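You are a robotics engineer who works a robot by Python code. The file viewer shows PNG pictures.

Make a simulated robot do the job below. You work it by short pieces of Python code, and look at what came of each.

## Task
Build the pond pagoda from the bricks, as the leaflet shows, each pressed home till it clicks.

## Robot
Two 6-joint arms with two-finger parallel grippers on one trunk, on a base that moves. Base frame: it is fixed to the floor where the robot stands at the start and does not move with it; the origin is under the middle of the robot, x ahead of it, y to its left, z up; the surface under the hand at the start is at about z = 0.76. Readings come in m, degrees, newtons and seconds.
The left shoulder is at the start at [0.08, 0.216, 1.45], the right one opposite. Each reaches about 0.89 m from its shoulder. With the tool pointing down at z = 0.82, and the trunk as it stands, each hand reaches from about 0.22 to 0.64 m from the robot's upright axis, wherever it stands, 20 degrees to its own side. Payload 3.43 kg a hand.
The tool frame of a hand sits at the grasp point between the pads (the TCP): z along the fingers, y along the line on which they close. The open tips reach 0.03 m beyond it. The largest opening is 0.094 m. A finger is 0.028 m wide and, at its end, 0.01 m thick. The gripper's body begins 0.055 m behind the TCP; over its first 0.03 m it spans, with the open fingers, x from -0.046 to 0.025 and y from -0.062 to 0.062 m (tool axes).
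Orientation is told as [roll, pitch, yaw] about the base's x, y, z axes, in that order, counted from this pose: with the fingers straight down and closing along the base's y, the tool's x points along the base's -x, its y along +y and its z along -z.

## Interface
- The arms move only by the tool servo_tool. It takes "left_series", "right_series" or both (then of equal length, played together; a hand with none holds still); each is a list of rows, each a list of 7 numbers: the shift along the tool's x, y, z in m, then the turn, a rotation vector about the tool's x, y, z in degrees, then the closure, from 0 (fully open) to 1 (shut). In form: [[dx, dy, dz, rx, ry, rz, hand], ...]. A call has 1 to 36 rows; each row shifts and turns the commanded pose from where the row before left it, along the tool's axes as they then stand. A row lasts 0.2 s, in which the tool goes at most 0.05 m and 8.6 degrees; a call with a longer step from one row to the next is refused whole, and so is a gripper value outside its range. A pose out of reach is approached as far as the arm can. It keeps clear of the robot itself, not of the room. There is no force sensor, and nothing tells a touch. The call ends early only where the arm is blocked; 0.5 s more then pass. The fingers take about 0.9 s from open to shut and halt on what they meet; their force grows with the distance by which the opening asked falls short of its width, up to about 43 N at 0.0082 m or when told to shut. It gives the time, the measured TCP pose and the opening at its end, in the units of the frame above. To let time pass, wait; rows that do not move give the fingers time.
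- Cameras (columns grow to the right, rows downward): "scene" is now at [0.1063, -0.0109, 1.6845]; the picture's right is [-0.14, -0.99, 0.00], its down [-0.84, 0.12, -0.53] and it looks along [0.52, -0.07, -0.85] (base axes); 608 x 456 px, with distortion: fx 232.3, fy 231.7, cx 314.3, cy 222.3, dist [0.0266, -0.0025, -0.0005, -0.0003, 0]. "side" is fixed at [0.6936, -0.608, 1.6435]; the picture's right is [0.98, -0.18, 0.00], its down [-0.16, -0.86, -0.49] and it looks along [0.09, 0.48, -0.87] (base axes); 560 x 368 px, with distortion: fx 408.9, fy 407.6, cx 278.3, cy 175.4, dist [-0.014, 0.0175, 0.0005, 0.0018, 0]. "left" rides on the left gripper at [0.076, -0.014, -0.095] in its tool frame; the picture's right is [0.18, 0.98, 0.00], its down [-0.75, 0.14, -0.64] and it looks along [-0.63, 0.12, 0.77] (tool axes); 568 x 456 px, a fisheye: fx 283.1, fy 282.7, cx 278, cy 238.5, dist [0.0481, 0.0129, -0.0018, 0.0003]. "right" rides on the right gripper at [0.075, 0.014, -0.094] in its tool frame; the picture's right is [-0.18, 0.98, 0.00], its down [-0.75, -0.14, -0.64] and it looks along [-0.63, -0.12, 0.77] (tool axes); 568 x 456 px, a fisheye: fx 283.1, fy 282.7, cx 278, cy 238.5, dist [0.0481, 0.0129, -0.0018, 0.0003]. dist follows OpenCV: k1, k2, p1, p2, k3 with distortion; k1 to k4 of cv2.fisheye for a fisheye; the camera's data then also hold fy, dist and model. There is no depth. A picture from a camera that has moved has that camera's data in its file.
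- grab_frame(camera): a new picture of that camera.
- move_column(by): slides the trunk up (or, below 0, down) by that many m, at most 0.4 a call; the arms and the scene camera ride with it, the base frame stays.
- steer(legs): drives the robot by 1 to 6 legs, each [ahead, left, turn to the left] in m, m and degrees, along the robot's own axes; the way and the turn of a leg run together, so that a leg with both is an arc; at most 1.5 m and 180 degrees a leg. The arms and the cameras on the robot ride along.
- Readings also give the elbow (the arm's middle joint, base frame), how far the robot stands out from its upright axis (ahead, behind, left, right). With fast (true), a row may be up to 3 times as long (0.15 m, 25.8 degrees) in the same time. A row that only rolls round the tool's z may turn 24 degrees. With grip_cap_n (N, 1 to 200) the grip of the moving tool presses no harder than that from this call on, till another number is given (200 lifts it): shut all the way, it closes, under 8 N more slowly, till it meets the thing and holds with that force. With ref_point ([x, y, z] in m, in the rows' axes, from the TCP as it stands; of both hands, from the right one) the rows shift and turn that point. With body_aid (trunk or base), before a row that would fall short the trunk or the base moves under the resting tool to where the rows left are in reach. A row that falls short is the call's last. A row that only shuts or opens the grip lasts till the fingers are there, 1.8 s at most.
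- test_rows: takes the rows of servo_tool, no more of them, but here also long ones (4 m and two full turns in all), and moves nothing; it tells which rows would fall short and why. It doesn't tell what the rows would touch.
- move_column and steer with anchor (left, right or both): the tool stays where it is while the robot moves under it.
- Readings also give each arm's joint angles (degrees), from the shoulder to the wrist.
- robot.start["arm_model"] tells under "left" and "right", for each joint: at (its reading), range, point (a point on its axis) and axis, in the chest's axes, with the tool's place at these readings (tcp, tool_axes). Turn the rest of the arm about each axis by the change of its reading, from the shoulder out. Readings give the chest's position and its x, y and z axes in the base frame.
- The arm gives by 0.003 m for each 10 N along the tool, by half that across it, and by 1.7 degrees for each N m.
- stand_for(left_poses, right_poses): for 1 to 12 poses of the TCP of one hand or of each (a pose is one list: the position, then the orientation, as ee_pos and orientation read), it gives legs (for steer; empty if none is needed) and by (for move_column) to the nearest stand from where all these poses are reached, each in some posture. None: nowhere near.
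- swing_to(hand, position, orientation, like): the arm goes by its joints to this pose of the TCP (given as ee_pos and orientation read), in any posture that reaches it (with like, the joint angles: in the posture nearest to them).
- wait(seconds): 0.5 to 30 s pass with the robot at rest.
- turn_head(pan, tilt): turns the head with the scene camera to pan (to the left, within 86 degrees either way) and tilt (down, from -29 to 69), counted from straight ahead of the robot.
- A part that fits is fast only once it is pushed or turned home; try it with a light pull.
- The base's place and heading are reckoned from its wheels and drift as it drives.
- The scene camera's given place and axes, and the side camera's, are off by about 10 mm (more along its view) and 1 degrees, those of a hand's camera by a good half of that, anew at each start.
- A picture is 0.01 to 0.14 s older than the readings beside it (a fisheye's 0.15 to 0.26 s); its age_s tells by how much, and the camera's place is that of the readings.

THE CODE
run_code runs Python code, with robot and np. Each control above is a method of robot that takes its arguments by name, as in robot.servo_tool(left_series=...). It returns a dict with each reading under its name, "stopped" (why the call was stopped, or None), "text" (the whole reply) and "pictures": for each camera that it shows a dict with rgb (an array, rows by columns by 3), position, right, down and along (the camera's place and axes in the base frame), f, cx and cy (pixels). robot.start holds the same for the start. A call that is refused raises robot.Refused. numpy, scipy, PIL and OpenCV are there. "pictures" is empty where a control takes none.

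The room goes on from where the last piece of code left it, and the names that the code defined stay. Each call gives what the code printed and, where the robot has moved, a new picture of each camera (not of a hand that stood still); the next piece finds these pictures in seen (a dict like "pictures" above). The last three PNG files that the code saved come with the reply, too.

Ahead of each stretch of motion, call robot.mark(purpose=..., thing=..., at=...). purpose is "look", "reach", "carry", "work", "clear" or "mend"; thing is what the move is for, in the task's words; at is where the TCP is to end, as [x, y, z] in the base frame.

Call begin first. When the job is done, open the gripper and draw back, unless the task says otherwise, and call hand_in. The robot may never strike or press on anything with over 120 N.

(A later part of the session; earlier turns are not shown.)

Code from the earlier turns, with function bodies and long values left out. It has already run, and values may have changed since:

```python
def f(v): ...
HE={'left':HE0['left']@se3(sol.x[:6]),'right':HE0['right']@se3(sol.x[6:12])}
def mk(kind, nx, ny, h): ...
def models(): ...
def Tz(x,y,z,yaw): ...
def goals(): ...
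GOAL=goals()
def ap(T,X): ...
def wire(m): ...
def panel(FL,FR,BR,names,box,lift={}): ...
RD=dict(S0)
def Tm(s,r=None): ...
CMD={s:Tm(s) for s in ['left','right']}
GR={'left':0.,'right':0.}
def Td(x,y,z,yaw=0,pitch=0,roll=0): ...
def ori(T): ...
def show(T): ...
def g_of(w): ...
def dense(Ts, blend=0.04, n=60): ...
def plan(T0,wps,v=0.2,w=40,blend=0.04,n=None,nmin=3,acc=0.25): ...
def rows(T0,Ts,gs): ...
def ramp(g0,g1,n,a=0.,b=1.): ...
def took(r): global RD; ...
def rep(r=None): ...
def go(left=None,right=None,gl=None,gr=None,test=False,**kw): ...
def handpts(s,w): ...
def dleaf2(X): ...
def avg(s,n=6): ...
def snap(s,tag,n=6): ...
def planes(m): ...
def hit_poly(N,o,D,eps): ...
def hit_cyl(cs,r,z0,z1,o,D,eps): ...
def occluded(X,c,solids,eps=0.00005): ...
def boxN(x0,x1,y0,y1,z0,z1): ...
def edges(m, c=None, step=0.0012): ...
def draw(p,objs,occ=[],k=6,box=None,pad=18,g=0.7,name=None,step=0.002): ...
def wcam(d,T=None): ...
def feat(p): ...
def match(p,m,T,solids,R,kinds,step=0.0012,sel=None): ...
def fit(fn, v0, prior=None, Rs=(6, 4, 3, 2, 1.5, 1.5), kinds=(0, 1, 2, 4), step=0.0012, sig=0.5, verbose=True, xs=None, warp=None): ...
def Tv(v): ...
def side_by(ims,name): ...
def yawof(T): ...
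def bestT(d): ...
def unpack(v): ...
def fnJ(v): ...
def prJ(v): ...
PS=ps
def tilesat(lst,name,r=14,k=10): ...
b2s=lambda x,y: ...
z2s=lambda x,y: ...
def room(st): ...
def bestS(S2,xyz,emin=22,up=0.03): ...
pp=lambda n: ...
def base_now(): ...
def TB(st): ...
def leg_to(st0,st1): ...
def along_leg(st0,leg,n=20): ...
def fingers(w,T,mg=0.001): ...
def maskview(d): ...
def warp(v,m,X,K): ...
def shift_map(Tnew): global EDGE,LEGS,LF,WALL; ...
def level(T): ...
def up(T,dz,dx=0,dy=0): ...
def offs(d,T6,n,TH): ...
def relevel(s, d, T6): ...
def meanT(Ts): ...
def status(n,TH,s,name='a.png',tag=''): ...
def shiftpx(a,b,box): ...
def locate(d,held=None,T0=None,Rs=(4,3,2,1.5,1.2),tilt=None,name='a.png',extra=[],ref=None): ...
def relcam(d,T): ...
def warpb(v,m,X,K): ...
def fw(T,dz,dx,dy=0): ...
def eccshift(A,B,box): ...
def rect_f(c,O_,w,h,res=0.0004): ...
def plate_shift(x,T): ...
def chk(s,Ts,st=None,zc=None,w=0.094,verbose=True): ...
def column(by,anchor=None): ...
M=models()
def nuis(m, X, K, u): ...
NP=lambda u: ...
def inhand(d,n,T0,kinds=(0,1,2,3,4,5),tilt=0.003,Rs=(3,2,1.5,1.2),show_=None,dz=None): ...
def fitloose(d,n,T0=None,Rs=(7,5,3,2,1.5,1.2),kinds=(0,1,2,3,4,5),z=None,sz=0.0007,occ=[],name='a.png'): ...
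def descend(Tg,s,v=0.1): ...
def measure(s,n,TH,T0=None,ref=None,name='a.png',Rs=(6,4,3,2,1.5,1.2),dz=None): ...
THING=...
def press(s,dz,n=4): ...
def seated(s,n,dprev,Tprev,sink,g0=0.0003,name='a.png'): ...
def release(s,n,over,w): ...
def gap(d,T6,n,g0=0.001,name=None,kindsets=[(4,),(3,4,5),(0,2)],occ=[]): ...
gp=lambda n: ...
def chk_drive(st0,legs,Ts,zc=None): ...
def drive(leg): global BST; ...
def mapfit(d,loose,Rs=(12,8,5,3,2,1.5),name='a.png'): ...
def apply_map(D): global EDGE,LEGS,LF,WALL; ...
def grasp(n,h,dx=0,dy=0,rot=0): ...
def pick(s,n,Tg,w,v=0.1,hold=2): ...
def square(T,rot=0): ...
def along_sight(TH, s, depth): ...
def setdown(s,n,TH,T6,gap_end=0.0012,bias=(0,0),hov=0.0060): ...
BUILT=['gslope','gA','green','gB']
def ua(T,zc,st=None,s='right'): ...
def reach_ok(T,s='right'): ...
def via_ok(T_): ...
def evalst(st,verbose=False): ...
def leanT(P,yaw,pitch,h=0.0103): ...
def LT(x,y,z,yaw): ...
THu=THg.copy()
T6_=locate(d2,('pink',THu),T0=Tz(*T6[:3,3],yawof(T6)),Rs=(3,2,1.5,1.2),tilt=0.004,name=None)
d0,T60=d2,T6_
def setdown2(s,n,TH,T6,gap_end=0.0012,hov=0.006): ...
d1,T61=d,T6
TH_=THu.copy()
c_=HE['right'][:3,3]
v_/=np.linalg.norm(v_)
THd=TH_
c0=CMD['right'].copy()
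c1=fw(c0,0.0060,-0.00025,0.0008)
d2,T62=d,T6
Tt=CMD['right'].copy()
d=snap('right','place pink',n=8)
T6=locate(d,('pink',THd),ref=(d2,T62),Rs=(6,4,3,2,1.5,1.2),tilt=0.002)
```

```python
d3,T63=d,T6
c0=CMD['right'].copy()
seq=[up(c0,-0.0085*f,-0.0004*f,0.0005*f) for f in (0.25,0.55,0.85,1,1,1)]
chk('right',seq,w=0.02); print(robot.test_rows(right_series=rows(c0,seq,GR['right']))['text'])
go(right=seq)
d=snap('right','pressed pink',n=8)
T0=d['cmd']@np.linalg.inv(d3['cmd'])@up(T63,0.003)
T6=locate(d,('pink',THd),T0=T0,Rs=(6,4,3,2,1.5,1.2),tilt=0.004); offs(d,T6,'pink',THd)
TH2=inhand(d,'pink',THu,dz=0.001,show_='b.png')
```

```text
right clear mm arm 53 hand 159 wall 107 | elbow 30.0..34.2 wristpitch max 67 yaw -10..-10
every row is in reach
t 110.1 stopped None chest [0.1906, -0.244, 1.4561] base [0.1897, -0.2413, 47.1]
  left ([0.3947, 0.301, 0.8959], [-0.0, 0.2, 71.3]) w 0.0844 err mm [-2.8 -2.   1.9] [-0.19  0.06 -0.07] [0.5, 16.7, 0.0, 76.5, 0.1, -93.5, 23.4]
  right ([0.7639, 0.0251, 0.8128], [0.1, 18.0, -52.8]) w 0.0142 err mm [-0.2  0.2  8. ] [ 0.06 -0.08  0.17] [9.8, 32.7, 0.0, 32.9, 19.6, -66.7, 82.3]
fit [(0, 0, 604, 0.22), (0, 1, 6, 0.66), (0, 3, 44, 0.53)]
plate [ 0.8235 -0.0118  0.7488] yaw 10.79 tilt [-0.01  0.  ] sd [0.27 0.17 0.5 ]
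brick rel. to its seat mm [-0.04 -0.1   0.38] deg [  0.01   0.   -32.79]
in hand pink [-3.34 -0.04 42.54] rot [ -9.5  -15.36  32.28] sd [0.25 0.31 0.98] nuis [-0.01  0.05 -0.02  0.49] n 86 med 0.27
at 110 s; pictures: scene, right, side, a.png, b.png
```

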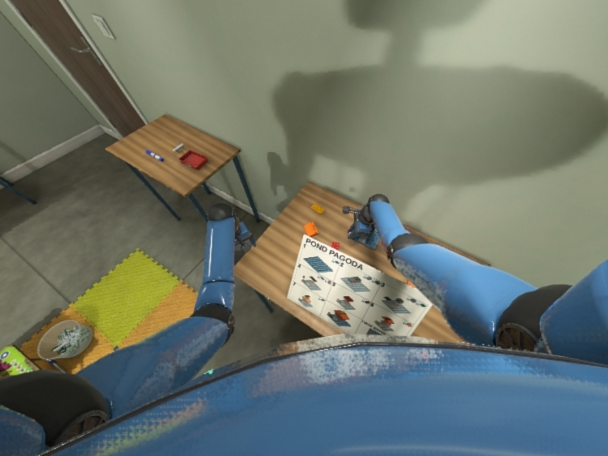

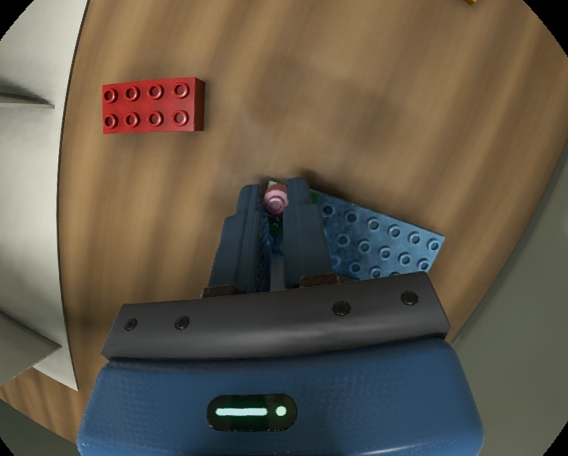

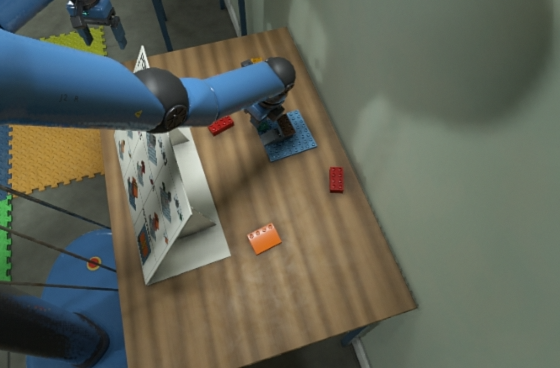

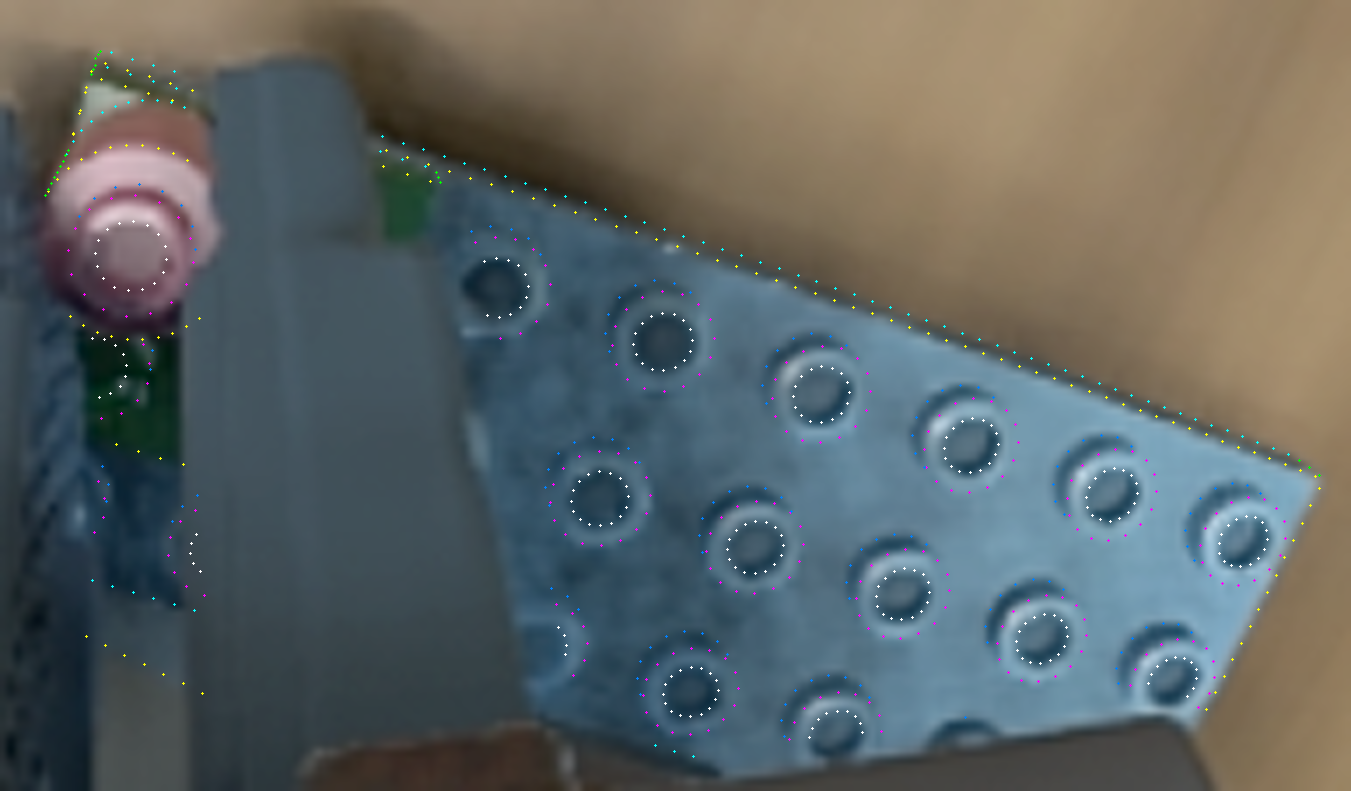

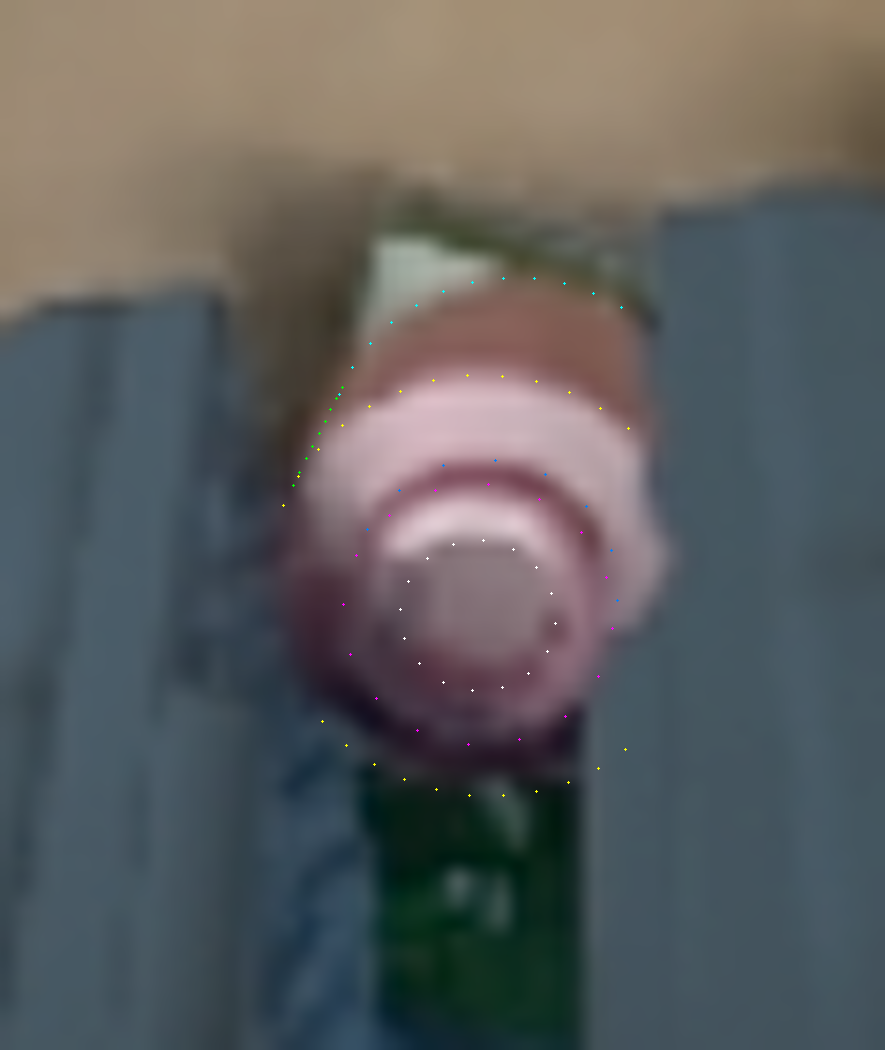

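```python
BUILT.append('pink')
PS['plate']=Tz(0.8243,-0.0120,0.7555,10.9); PS['redA']=Tz(0.662,0.0470,0.7558,23.95)
cu=up(CMD['right'],0.0067,0.0004,-0.0005)
Tg=grasp('redA',0.040); print(Tg[:3,3],ori(Tg))
for zc_ in (1.49,1.50,1.505,1.508):
    o=chk('right',[up(Tg,z) for z in (0,0.015,0.03,0.05,0.08)],zc=zc_,w=0.05,verbose=False); print(zc_,(o[:,0]*1000).round(),(o[:,1]*1000).round(),o[:,3].round())
print(M['redA'])
```

```text
[0.662  0.047  0.7958] [ 0.    0.   23.95]
1.49 [11. 13. 17. 24. 37.] [20. 23. 27. 32. 31.] [37. 45. 51. 57. 66.]
1.5 [20. 20. 23. 29. 42.] [20. 23. 27. 32. 31.] [31. 40. 47. 54. 63.]
1.505 [25. 23. 26. 32. 45.] [20. 23. 27. 32. 31.] [26. 37. 45. 53. 62.]
1.508 [29. 26. 28. 34. 46.] [20. 23. 27. 32. 31.] [23. 36. 43. 51. 61.]
{'kind': 'box', 'nx': 4, 'ny': 2, 'h': 0.0192, 'a': 0.03175, 'b': 0.01575, 'prof': [(-0.03175, 0), (0.03175, 0), (0.03175, 0.0192), (-0.03175, 0.0192)], 'studs': [(-0.024, -0.008), (-0.024, 0.008), (-0.008, -0.008), (-0.008, 0.008), (0.008, -0.008), (0.008, 0.008), (0.024, -0.008), (0.024, 0.008)]}
at 110 s; pictures: none, as the robot has not moved
```

```python
c0=CMD['right'].copy(); g0=GR['right']
by=1.504-RD['chest position'][2]; cu2=up(cu,by); Th=up(Tg,0.03)
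pth=plan(cu2,[Td(0.705,0.04,0.862,-5,5),up(Th,0.008,0.004,0),Th],v=0.15,w=40,blend=0.03); print(len(pth))
o=chk('right',pth,zc=1.504,w=0.05)
for P,a in zip(pth,o): print(P[:3,3].round(3),ori(P).round(0),(a[:3]*1000).round(0),a[3:].round(0))
if o[:,:3].min()>0.02:
    robot.mark(purpose='clear',thing=THING['pink'],at=cu2[:3,3].round(4).tolist())
    go(right=[up(c0,0.003,0.0002,-0.0002),up(c0,0.006,0.0004,-0.0005),cu,cu],gr=[g0,g0,g0,g_of(0.030)])
    column(by)
    t=robot.test_rows(right_series=rows(CMD['right'],pth+[Tg],GR['right']))['text']; print(t)
    d=snap('right','above pink'); T6=locate(d,Rs=(6,4,3,2,1.5,1.2),name='a.png'); gap(d,T6,'pink',0.0)
```

```text
14
right clear mm arm 25 hand 27 wall 108 | elbow 34.7..47.5 wristpitch max 75 yaw -10..8
[0.763 0.025 0.859] [  0.  18. -52.] [ 95. 159. 108.] [ 35.  68. -10.]
[0.759 0.026 0.86 ] [  0.  17. -48.] [ 93. 156. 113.] [36. 68. -9.]
[0.752 0.028 0.86 ] [  1.  15. -43.] [ 90. 151. 122.] [37. 70. -8.]
[0.743 0.03  0.86 ] [  1.  13. -36.] [ 86. 145. 134.] [39. 71. -6.]
[0.734 0.032 0.861] [  1.  11. -28.] [ 81. 129. 148.] [41. 72. -4.]
[0.725 0.035 0.861] [  1.   9. -21.] [ 76. 114. 160.] [42. 74. -2.]
[0.716 0.037 0.86 ] [  1.   8. -14.] [ 71. 100. 171.] [44. 74. -1.]
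[0.707 0.039 0.858] [ 1.  6. -7.] [ 65.  88. 183.] [46. 75.  1.]
[0.697 0.041 0.855] [1. 4. 1.] [ 58.  78. 197.] [47. 74.  3.]
[0.688 0.043 0.849] [0. 3. 8.] [ 50.  66. 209.] [47. 73.  5.]
[0.678 0.045 0.842] [ 0.  2. 15.] [ 41.  50. 219.] [48. 72.  6.]
[0.67  0.046 0.836] [ 0.  1. 21.] [ 33.  38. 227.] [47. 70.  7.]
[0.664 0.047 0.83 ] [-0.  0. 24.] [ 27.  30. 233.] [46. 69.  8.]
[0.662 0.047 0.826] [-0.  0. 24.] [ 25.  27. 235.] [45. 68.  8.]
t 111.4 stopped None chest [0.1929, -0.2418, 1.4555] base [0.1898, -0.2413, 47.1]
  left ([0.3966, 0.3018, 0.8951], [0.1, 0.3, 71.3]) w 0.0844 err mm [-0.9 -1.2  1.1] [-0.25  0.19 -0.07] [0.5, 16.7, 0.0, 76.6, 0.1, -93.6, 23.4]
  right ([0.7625, 0.0242, 0.8109], [0.1, 17.9, -52.8]) w 0.0302 err mm [-2.  -0.2 -0.6] [-0.02 -0.14  0.17] [9.8, 31.2, 0.0, 35.9, 19.4, -67.9, 83.0]
t 112.6 stopped None chest [0.1934, -0.2427, 1.5052] base [0.1898, -0.2413, 47.1]
  left ([0.3968, 0.302, 0.9418], [0.0, 0.3, 71.3]) w 0.0844 err mm [-0.7 -1.  -0.1] [-0.28  0.1  -0.07] [0.5, 16.7, 0.0, 76.3, 0.1, -93.3, 23.4]
  right ([0.7638, 0.0243, 0.8592], [0.1, 17.9, -52.8]) w 0.0302 err mm [-0.7 -0.1 -0.2] [-0.02 -0.14  0.17] [9.8, 31.4, 0.0, 35.3, 19.4, -67.7, 82.8]
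[[0.6781, 0.735, -0.0007], [-0.735, 0.6781, 0.0], [0.0005, 0.0005, 1.0]]
every row is in reach
fit [(0, 0, 802, 0.2), (0, 1, 133, 0.27), (0, 2, 8, 0.44), (0, 3, 139, 0.34), (0, 4, 4, 0.29), (0, 5, 13, 0.74), (0, 6, 93, 0.47)]
plate [ 0.8238 -0.0112  0.7561] yaw 11.03 tilt [0.01 0.25] sd [0.17 0.18 0.38]
pink gap mm ['(4,) -4.57 (0.51, n 16)', '(3, 4, 5) -1.95 (0.37, n 40)', '(0, 2) 1.98 (0.43, n 57)']
at 113 s; pictures: scene, right, left, side, a.png
```

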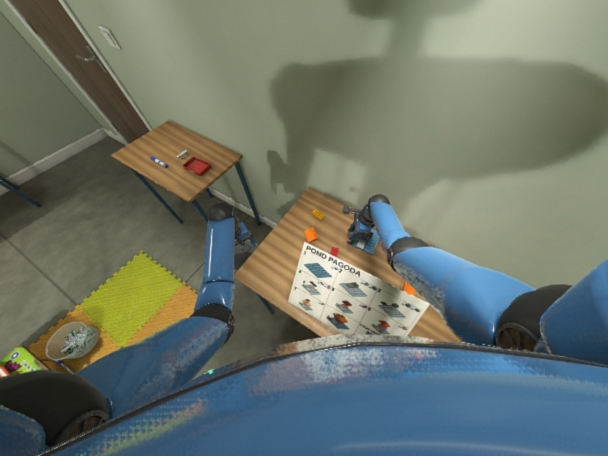

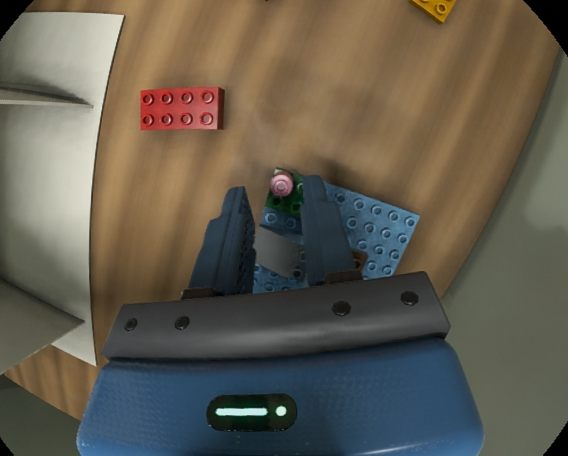

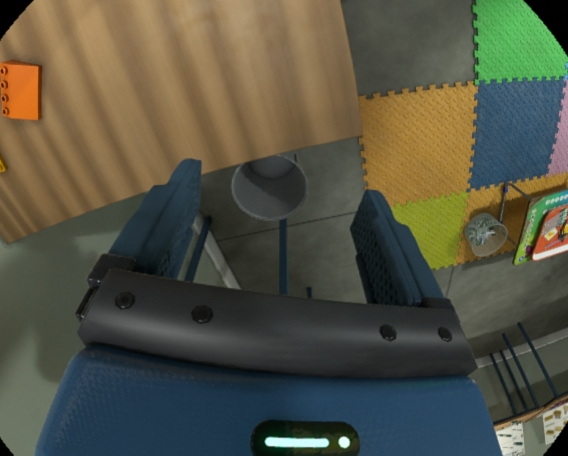

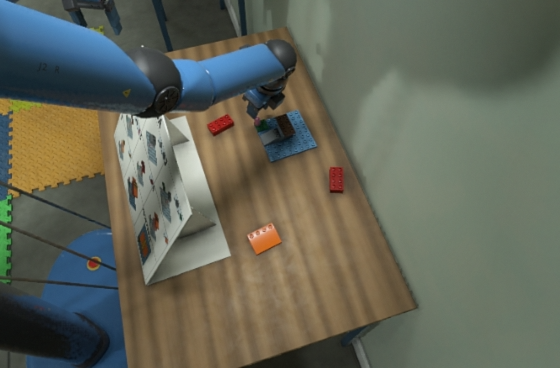

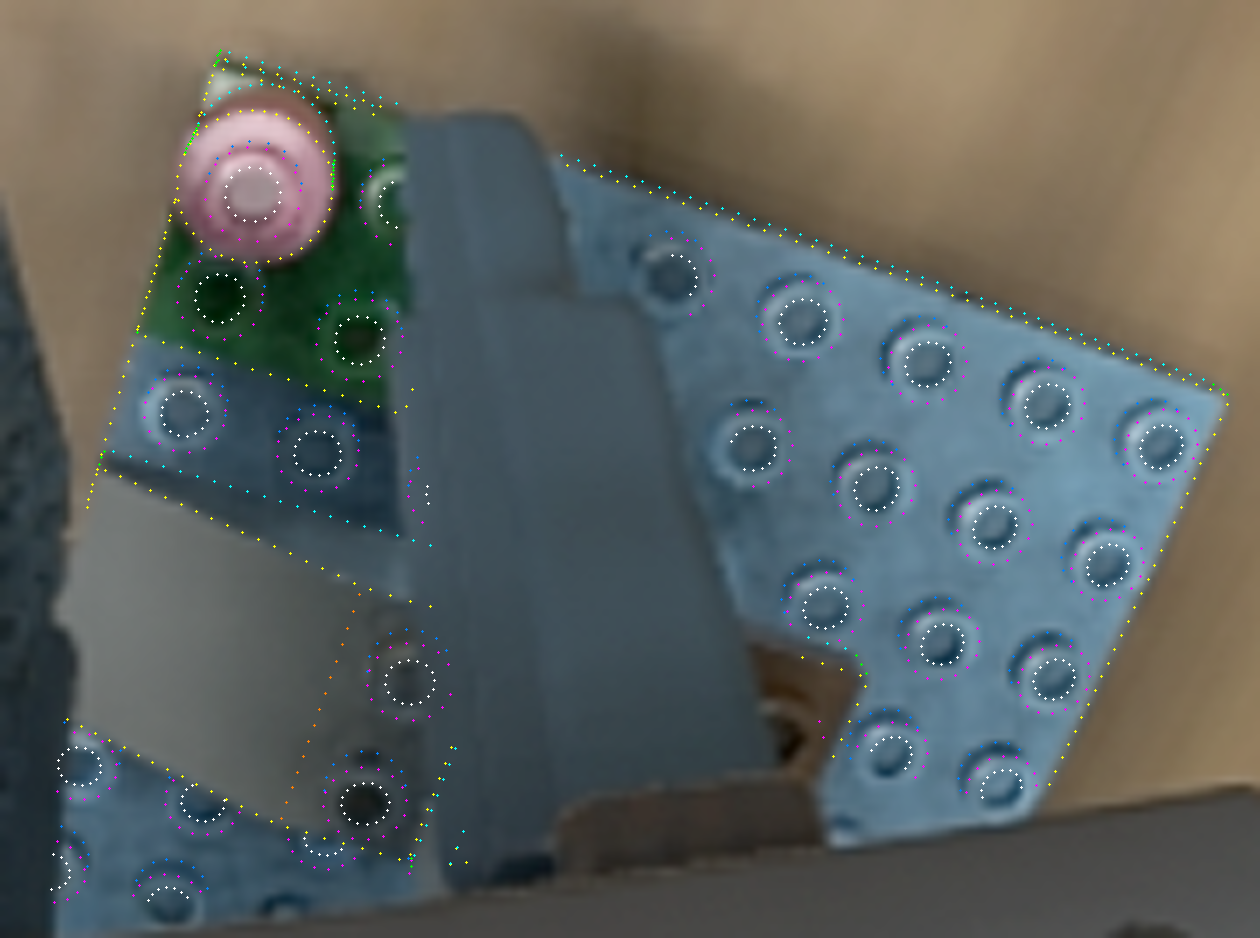

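```python
Ta=fitloose(d,'redA',name=None)
for n_ in ('yel',): 
    try: fitloose(d,n_,name=None)
    except Exception as e: print(e)
robot.mark(purpose='reach',thing=THING['redA'],at=Tg[:3,3].round(4).tolist())
pth=plan(CMD['right'],[Td(0.705,0.04,0.862,-5,5),up(Th,0.008,0.004,0),Th],v=0.15,w=42,blend=0.03); n=len(pth)
go(right=pth+[Th]*2,gr=ramp(GR['right'],g_of(0.048),n,0.1,0.7)+[g_of(0.048)]*2)
d=snap('right','hover redA'); Ta=fitloose(d,'redA',name='a.png')
```

```text
redA [0.662  0.0481 0.7564] yaw 23.93 sd [0.28 0.12 0.62] nuis [-0.07  0.11 -0.01  0.62] n 552 med 0.21
yel [0.7915 0.2421 0.7565] yaw 88.06 sd [0.69 0.56 0.7 ] nuis [-0.03 -0.    0.04  0.73] n 102 med 0.24
t 115.9 stopped None chest [0.1929, -0.2431, 1.5052] base [0.1898, -0.2413, 47.1]
  left ([0.3965, 0.3017, 0.9422], [0.2, 0.3, 71.2]) w 0.0844 err mm [-1.  -1.3  0.3] [-0.22  0.29 -0.17] [0.5, 16.7, 0.0, 76.3, 0.1, -93.4, 23.4]
  right ([0.6608, 0.0462, 0.8268], [0.0, -0.1, 23.9]) w 0.0472 err mm [-1.2 -0.8  1. ] [ 0.04 -0.09 -0.05] [-8.6, 22.5, 0.0, 45.8, -0.3, -68.1, 32.0]
redA [0.6629 0.049  0.7562] yaw 23.81 sd [0.29 0.11 0.54] nuis [-0.19  0.09 -0.14  0.41] n 537 med 0.25
at 116 s; pictures: scene, right, side, a.png
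```

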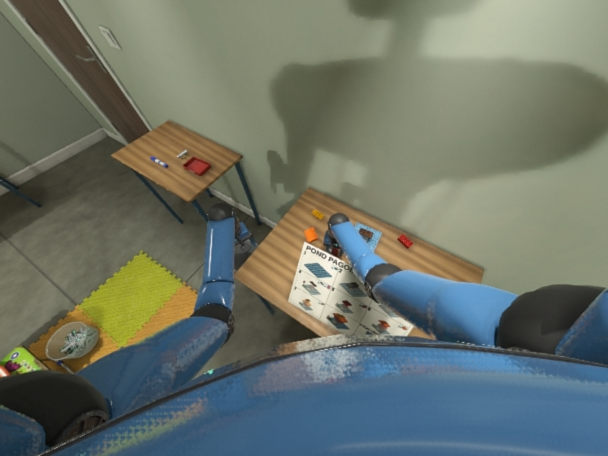

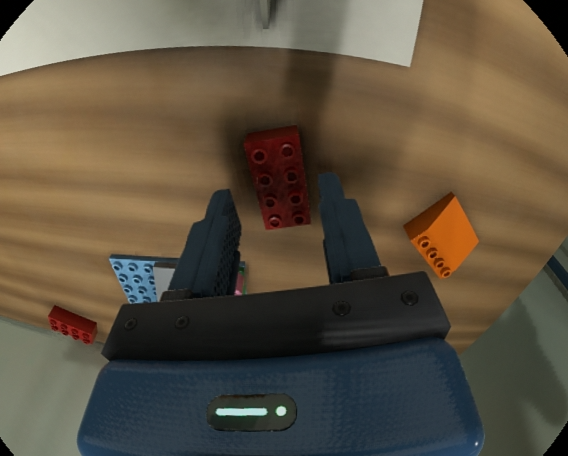

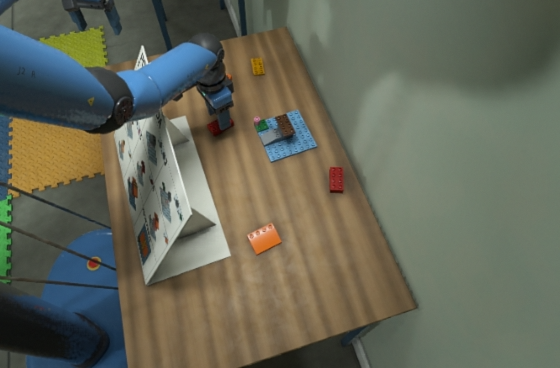

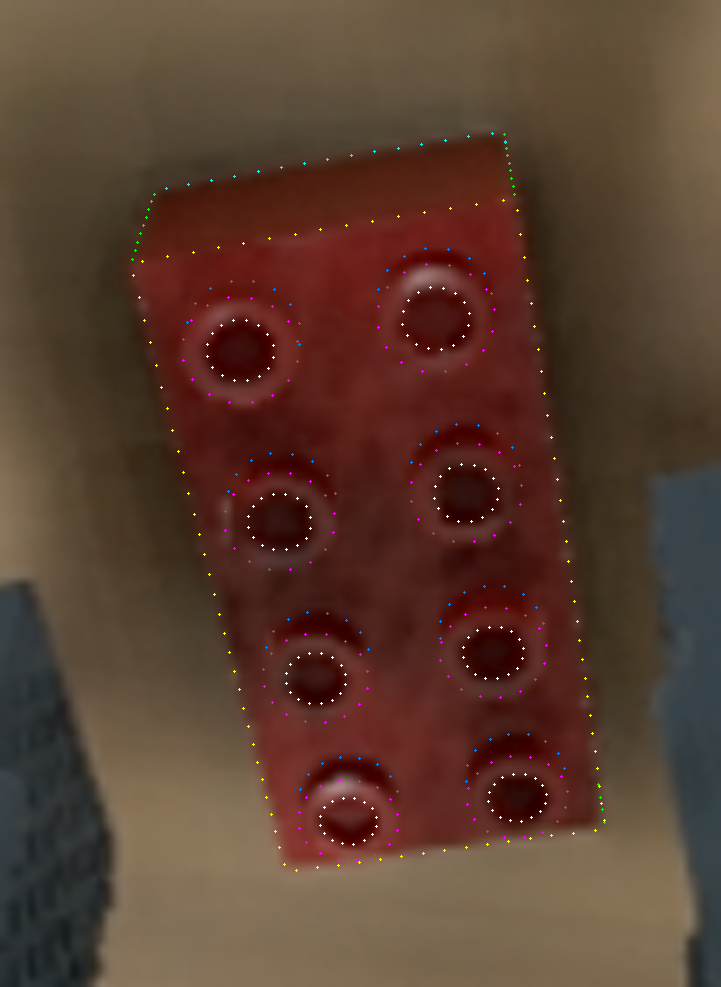

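```python
To=fitloose(d,'orA',name=None); PS['orA']=To
PS['redA']=Tz(0.6629,0.0490,0.7560,23.85)
Tg=grasp('redA',0.040)
t=robot.test_rows(right_series=rows(CMD['right'],[Tg],GR['right']))['text']; print(t)
d,THg=pick('right','redA',Tg,0.0315)
```

```text
orA [0.6775 0.1933 0.7562] yaw -31.49 sd [0.41 0.64 0.62] nuis [-0.15 -0.03 -0.06  0.64] n 396 med 0.3
every row is in reach
right clear mm arm 25 hand 21 wall 234 | elbow 24.1..41.2 wristpitch max 65 yaw 9..9
t 117.6 stopped None chest [0.1929, -0.2431, 1.5052] base [0.1898, -0.2413, 47.1]
  left ([0.3966, 0.3017, 0.9422], [0.2, 0.3, 71.2]) w 0.0844 err mm [-0.9 -1.3  0.3] [-0.22  0.29 -0.17] [0.5, 16.7, 0.0, 76.3, 0.1, -93.4, 23.4]
  right ([0.6627, 0.049, 0.7963], [0.0, -0.1, 23.9]) w 0.0302 err mm [-0.2  0.   0.3] [ 0.04 -0.09  0.05] [-8.7, 29.9, 0.0, 26.3, -0.3, -56.1, 32.1]
in hand redA [-0.05 -0.36 39.83] rot [-0.    0.04  0.23] sd [0.44 0.15 0.68] nuis [-0.09  0.13 -0.09  0.29] n 464 med 0.30
at 118 s; pictures: scene, right, side, b.png
```

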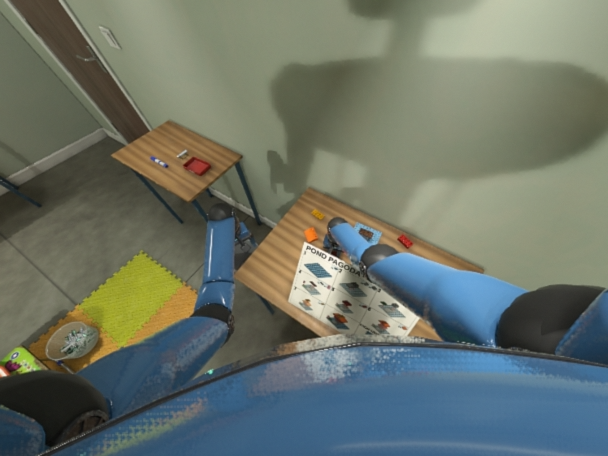

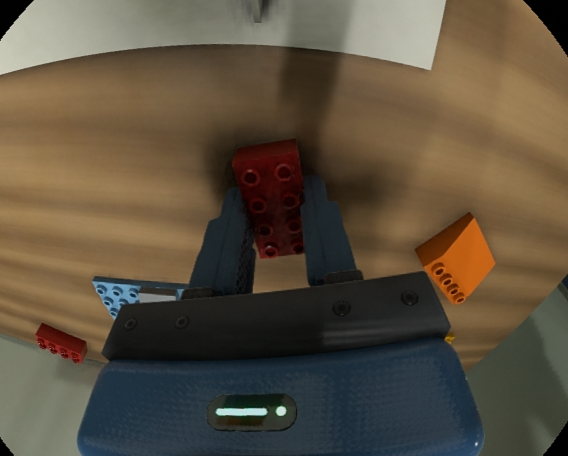

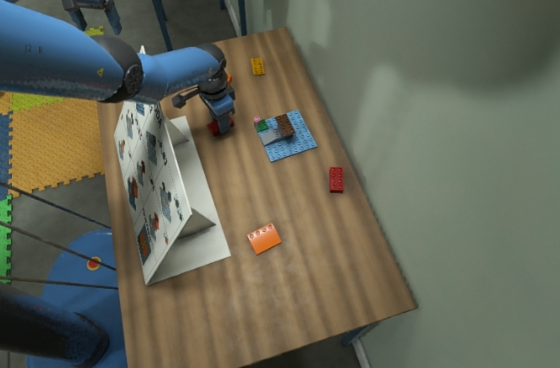

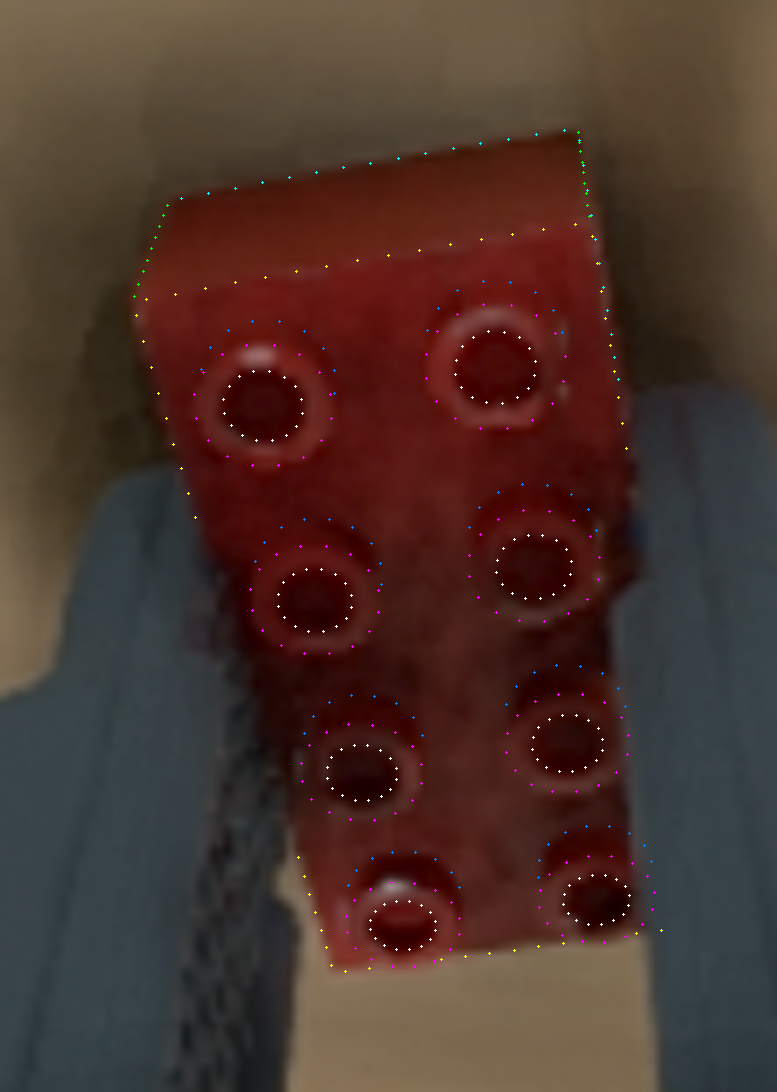

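```python
PS['plate']=Tz(0.8247,-0.0112,0.7556,11.0)
Tt=level(PS['plate']@GOAL['redA']@np.linalg.inv(THg)); print(Tt[:3,3].round(4),ori(Tt))
for zc_ in (1.465,1.46,1.455): print(zc_,end=' '); chk('right',[up(Tt,0.008),up(Tt,-0.011)],zc=zc_,w=0.032)
by=1.458-RD['chest position'][2]; c0=CMD['right']
Th=up(Tt,0.008-by)
wps=[up(c0,0.045,0.008,0),Td(0.74,0.028,Th[2,3]-0.003,16),Th]
pth=plan(c0,wps,v=0.18,blend=0.04); print(len(pth))
o=chk('right',pth,w=0.032)
for P,a in zip(pth,o): print(P[:3,3].round(3),ori(P).round(0),(a[:3]*1000).round(0),a[3:].round(0))
t=robot.test_rows(right_series=rows(CMD['right'],pth,GR['right']))['text']; print(t)
if 'every row' in t and o[:,:3].min()>0.02:
    robot.mark(purpose='carry',thing=THING['redA'],at=Tt[:3,3].round(4).tolist())
    go(right=pth); column(by)
    d,TH,T6,E=measure('right','redA',THg)
```

```text
[0.8215 0.0048 0.8466] [ 0.      0.     10.7664]
1.465 right clear mm arm 87 hand 175 wall 84 | elbow 23.0..36.2 wristpitch max 72 yaw -8..-8
1.46 right clear mm arm 80 hand 175 wall 84 | elbow 27.7..38.5 wristpitch max 74 yaw -8..-8
1.455 right clear mm arm 73 hand 175 wall 84 | elbow 31.2..40.7 wristpitch max 75 yaw -8..-8
10
right clear mm arm 27 hand 23 wall 84 | elbow 28.7..55.3 wristpitch max 80 yaw -8..8
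[0.664 0.049 0.801] [ 0.  0. 24.] [ 27.  23. 233.] [29. 58.  8.]
[0.666 0.049 0.816] [ 0.  0. 24.] [ 28.  29. 231.] [38. 64.  8.]
[0.675 0.047 0.839] [ 0.  0. 23.] [ 37.  43. 222.] [47. 70.  7.]
[0.696 0.041 0.862] [ 0.  0. 21.] [ 52.  66. 202.] [53. 75.  5.]
[0.72  0.034 0.882] [ 0.  0. 18.] [ 66.  76. 180.] [55. 78.  2.]
[0.748 0.026 0.895] [ 0.  0. 16.] [ 78.  96. 154.] [55. 80. -1.]
[0.778 0.017 0.9  ] [ 0.  0. 14.] [ 92. 123. 125.] [51. 79. -4.]
[0.802 0.01  0.901] [ 0.  0. 12.] [107. 145. 102.] [45. 77. -7.]
[0.817 0.006 0.902] [ 0.  0. 11.] [118. 159.  89.] [41. 75. -8.]
[0.822 0.005 0.902] [ 0.  0. 11.] [122. 163.  84.] [39. 74. -8.]
every row is in reach
t 120.0 stopped None chest [0.1929, -0.2432, 1.5053] base [0.1897, -0.2413, 47.1]
  left ([0.3965, 0.3016, 0.9423], [0.2, 0.3, 71.2]) w 0.0844 err mm [-1.  -1.4  0.4] [-0.22  0.29 -0.17] [0.5, 16.7, 0.0, 76.3, 0.1, -93.4, 23.4]
  right ([0.8204, 0.0053, 0.9023], [-0.3, -0.1, 10.8]) w 0.0302 err mm [-1.1  0.5  0.5] [-0.28 -0.15  0.03] [8.3, 35.0, 0.0, 39.5, -0.3, -74.6, 28.3]
t 121.2 stopped None chest [0.1923, -0.2433, 1.4583] base [0.1898, -0.2413, 47.1]
  left ([0.3965, 0.3013, 0.8954], [0.1, 0.3, 71.2]) w 0.0844 err mm [-1.  -1.7  0.7] [-0.25  0.19 -0.17] [0.5, 16.6, 0.0, 76.3, 0.1, -93.3, 23.3]
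  right ([0.8206, 0.0064, 0.8553], [-0.3, -0.2, 10.8]) w 0.0302 err mm [-0.9  1.6  0.7] [-0.26 -0.25  0.03] [8.3, 34.9, 0.0, 39.5, -0.4, -74.5, 28.3]
[[0.6781, 0.735, 0.0003], [-0.735, 0.6781, 0.0], [-0.0002, -0.0002, 1.0]]
in hand redA [ 0.23 -0.26 39.46] rot [-0.    0.09  0.18] sd [0.44 0.15 0.69] nuis [-0.07  0.08 -0.07  0.24] n 457 med 0.37
fit [(0, 0, 1146, 0.21), (0, 1, 167, 0.22), (0, 2, 10, 0.43), (0, 3, 196, 0.38), (0, 4, 16, 0.31), (0, 5, 102, 0.38), (0, 6, 100, 0.45)]
plate [ 0.8238 -0.0122  0.7557] yaw 11.05 tilt [0.24 0.16] sd [0.1  0.08 0.22]
brick rel. to its seat mm [0.64 1.17 8.23] deg [-0.25 -0.07 -0.11]
at 121 s; pictures: scene, right, left, side, a.png
```

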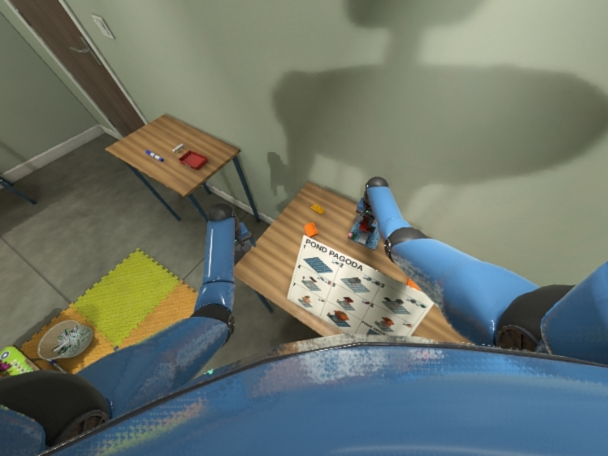

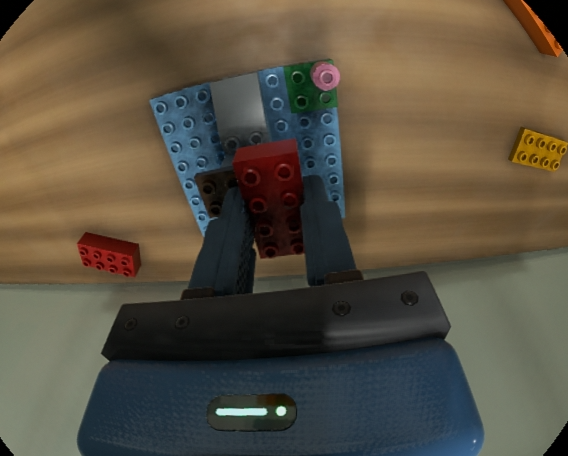

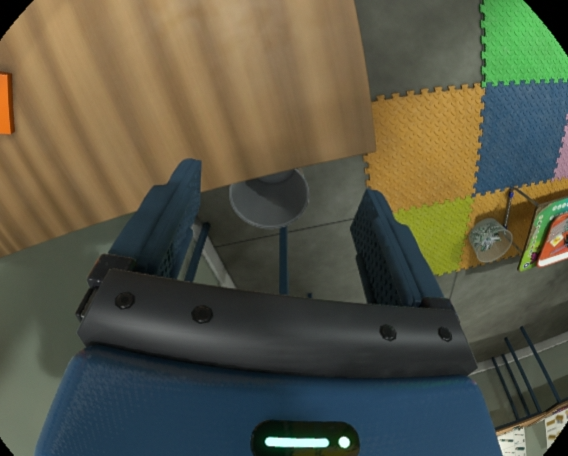

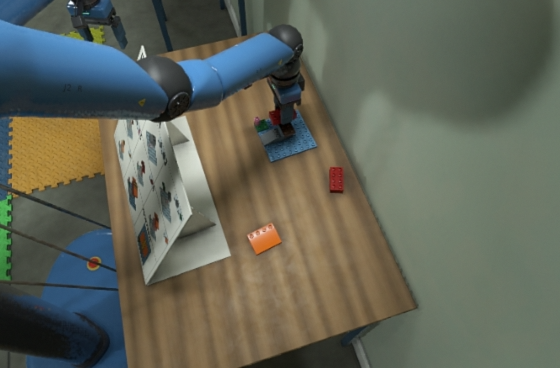

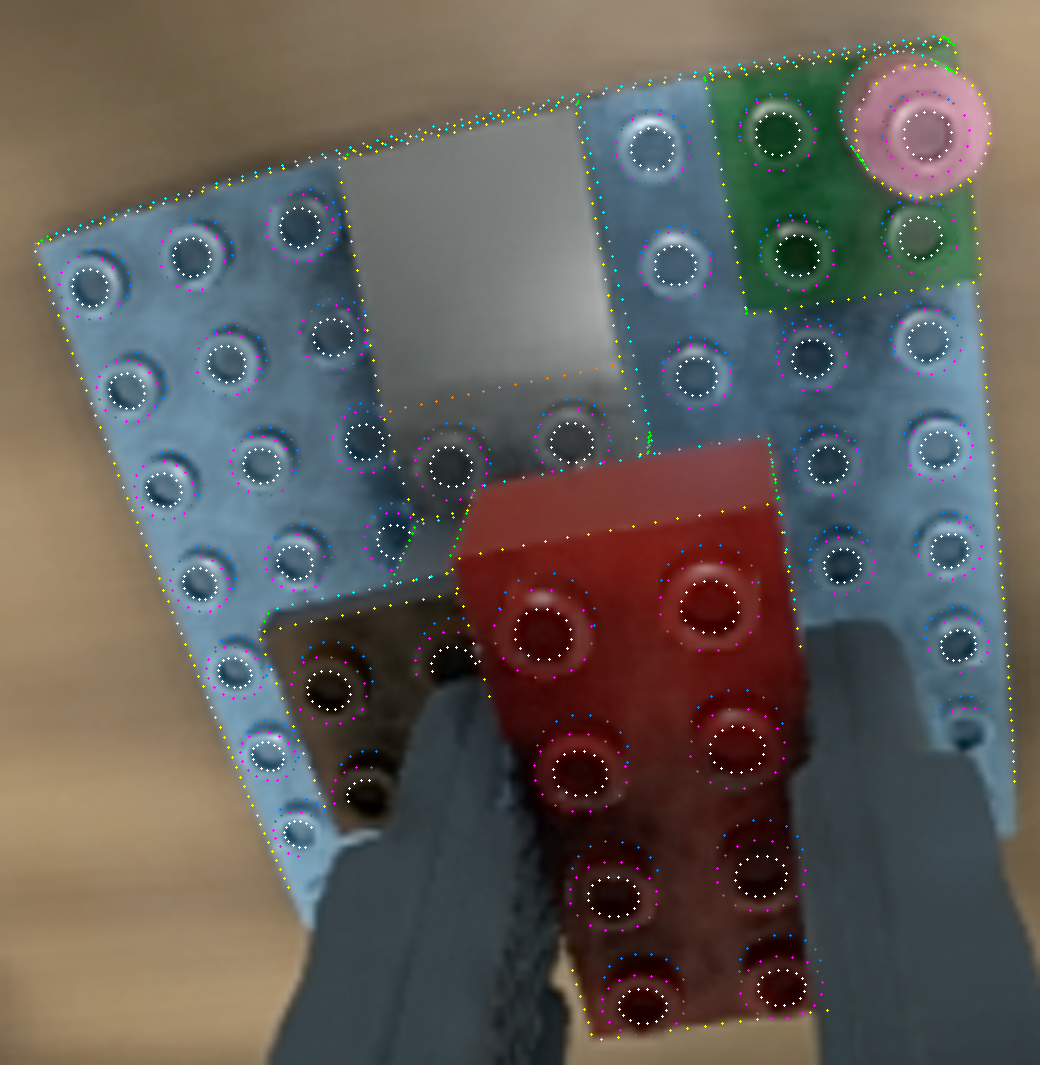

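```python
THu=along_sight(meanT([TH,THg]),'right',0.0401); print((THu[:3,3]*1000).round(2)); offs(d,T6,'redA',THu)
d0,T60=d,T6
Tt=setdown('right','redA',THu,T6)
d,TH2,T6,E=measure('right','redA',THu,ref=(d0,T60))
offs(d,T6,'redA',THu)
```

```text
[-0.19 -0.37 40.1 ]
brick rel. to its seat mm [1.07 1.06 7.59] deg [-0.24 -0.09 -0.08]
t 122.9 stopped None chest [0.1918, -0.2429, 1.4583] base [0.1897, -0.2413, 47.1]
  left ([0.3944, 0.3029, 0.8959], [0.1, 0.3, 71.2]) w 0.0844 err mm [-3.1 -0.1  1.2] [-0.25  0.19 -0.17] [0.5, 16.7, 0.0, 76.3, 0.1, -93.3, 23.4]
  right ([0.8205, 0.004, 0.8513], [-0.3, -0.2, 10.8]) w 0.0302 err mm [-0.1  0.4  3.1] [-0.26 -0.25 -0.05] [8.4, 35.2, 0.0, 38.1, -0.3, -73.2, 28.2]
in hand redA [ 0.34 -0.25 39.29] rot [-0.    0.12  0.24] sd [0.45 0.15 0.7 ] nuis [-0.05  0.08 -0.08  0.21] n 459 med 0.39
fit [(0, 0, 1125, 0.21), (0, 1, 146, 0.28), (0, 2, 5, 0.15), (0, 3, 194, 0.39), (0, 4, 16, 0.25), (0, 5, 82, 0.37), (0, 6, 99, 0.39)]
plate [ 0.824  -0.0127  0.7537] yaw 11.10 tilt [0.1  0.34] sd [0.1  0.07 0.22]
brick rel. to its seat mm [-0.84  0.52  3.98] deg [-0.1  -0.21 -0.02]
brick rel. to its seat mm [-0.3   0.41  3.18] deg [-0.1  -0.27 -0.05]
at 123 s; pictures: scene, right, side, a.png
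```

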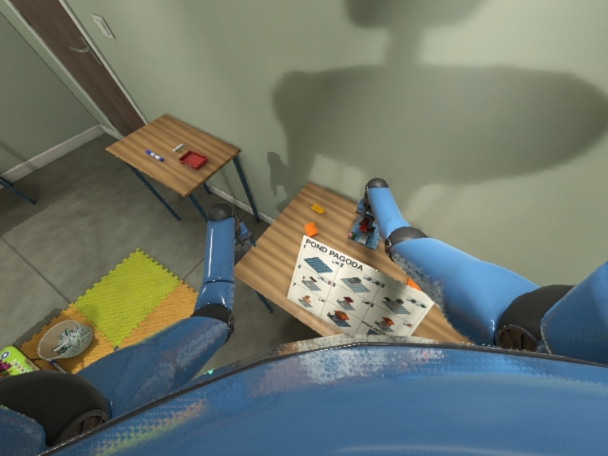

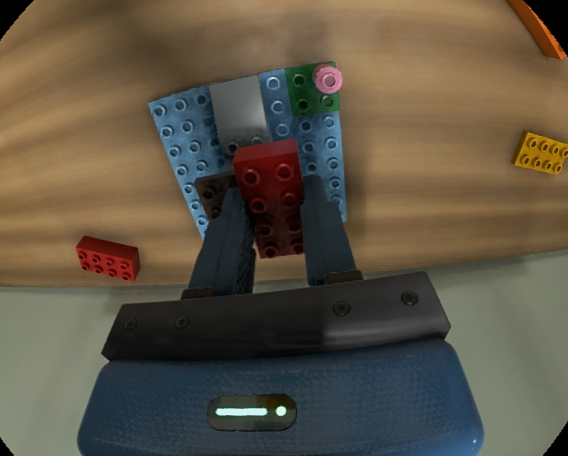

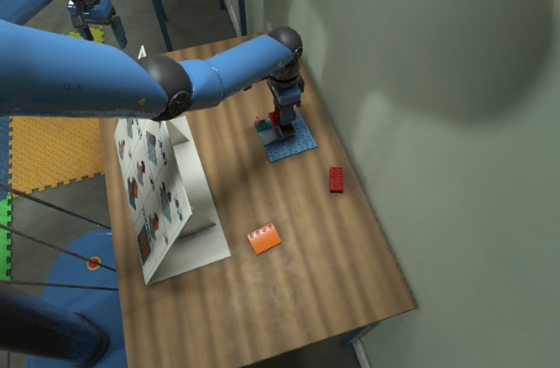

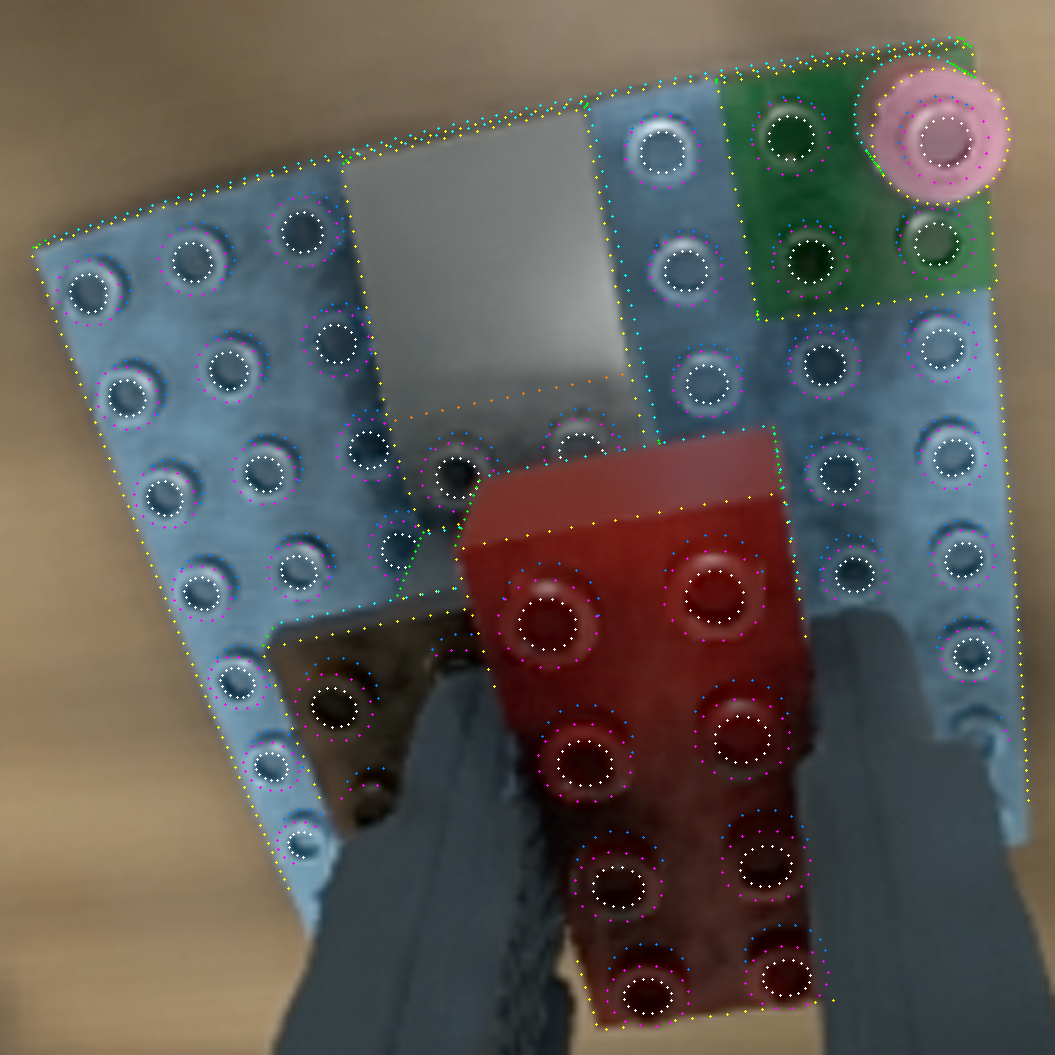

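```python
chk('right',[up(CMD['right'],-0.012)],w=0.032)
dp,Tp=d,T6
c0=press('right',0.012)
d,T6=seated('right','redA',dp,Tp,0.002)
TH3=inhand(d,'redA',TH2); offs(d,T6,'redA',TH3); offs(d,T6,'redA',THu)
```

```text
right clear mm arm 87 hand 178 wall 85 | elbow 30.6..30.6 wristpitch max 68 yaw -9..-9
t 124.2 stopped None chest [0.188, -0.2457, 1.4577] base [0.1897, -0.2414, 47.1]
  left ([0.3927, 0.3008, 0.8974], [-0.2, 0.2, 71.2]) w 0.0844 err mm [-4.8 -2.2  2.7] [-0.25 -0.13 -0.17] [0.5, 16.7, 0.0, 76.2, 0.1, -93.2, 23.4]
  right ([0.8185, 0.0055, 0.8514], [-0.3, -0.2, 10.8]) w 0.0302 err mm [-2.1  1.9 15.2] [-0.26 -0.25 -0.05] [8.3, 37.3, 0.0, 33.5, -0.4, -71.1, 28.3]
fit [(0, 0, 1127, 0.21), (0, 1, 152, 0.31), (0, 2, 5, 0.4), (0, 3, 192, 0.38), (0, 4, 16, 0.18), (0, 5, 82, 0.46), (0, 6, 95, 0.34)]
plate [ 0.824  -0.013   0.7418] yaw 11.12 tilt [0.26 0.4 ] sd [0.1  0.08 0.22]
redA gap mm ['(4,) 1.50 (0.52, n 116)', '(3, 4, 5) 1.44 (0.53, n 275)', '(0, 2) 2.26 (0.34, n 78)']
tool above plate top mm 87.96 chest pitch [-0.0042, -0.0017, 1.0]
in hand redA [ 0.35 -0.24 39.33] rot [0.   0.18 0.2 ] sd [0.44 0.15 0.68] nuis [-0.07  0.08 -0.09  0.23] n 461 med 0.37
brick rel. to its seat mm [-0.88  0.96  3.84] deg [-0.26 -0.22 -0.07]
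brick rel. to its seat mm [-0.33  0.82  3.07] deg [-0.26 -0.34 -0.06]
at 124 s; pictures: scene, side, a.png
```

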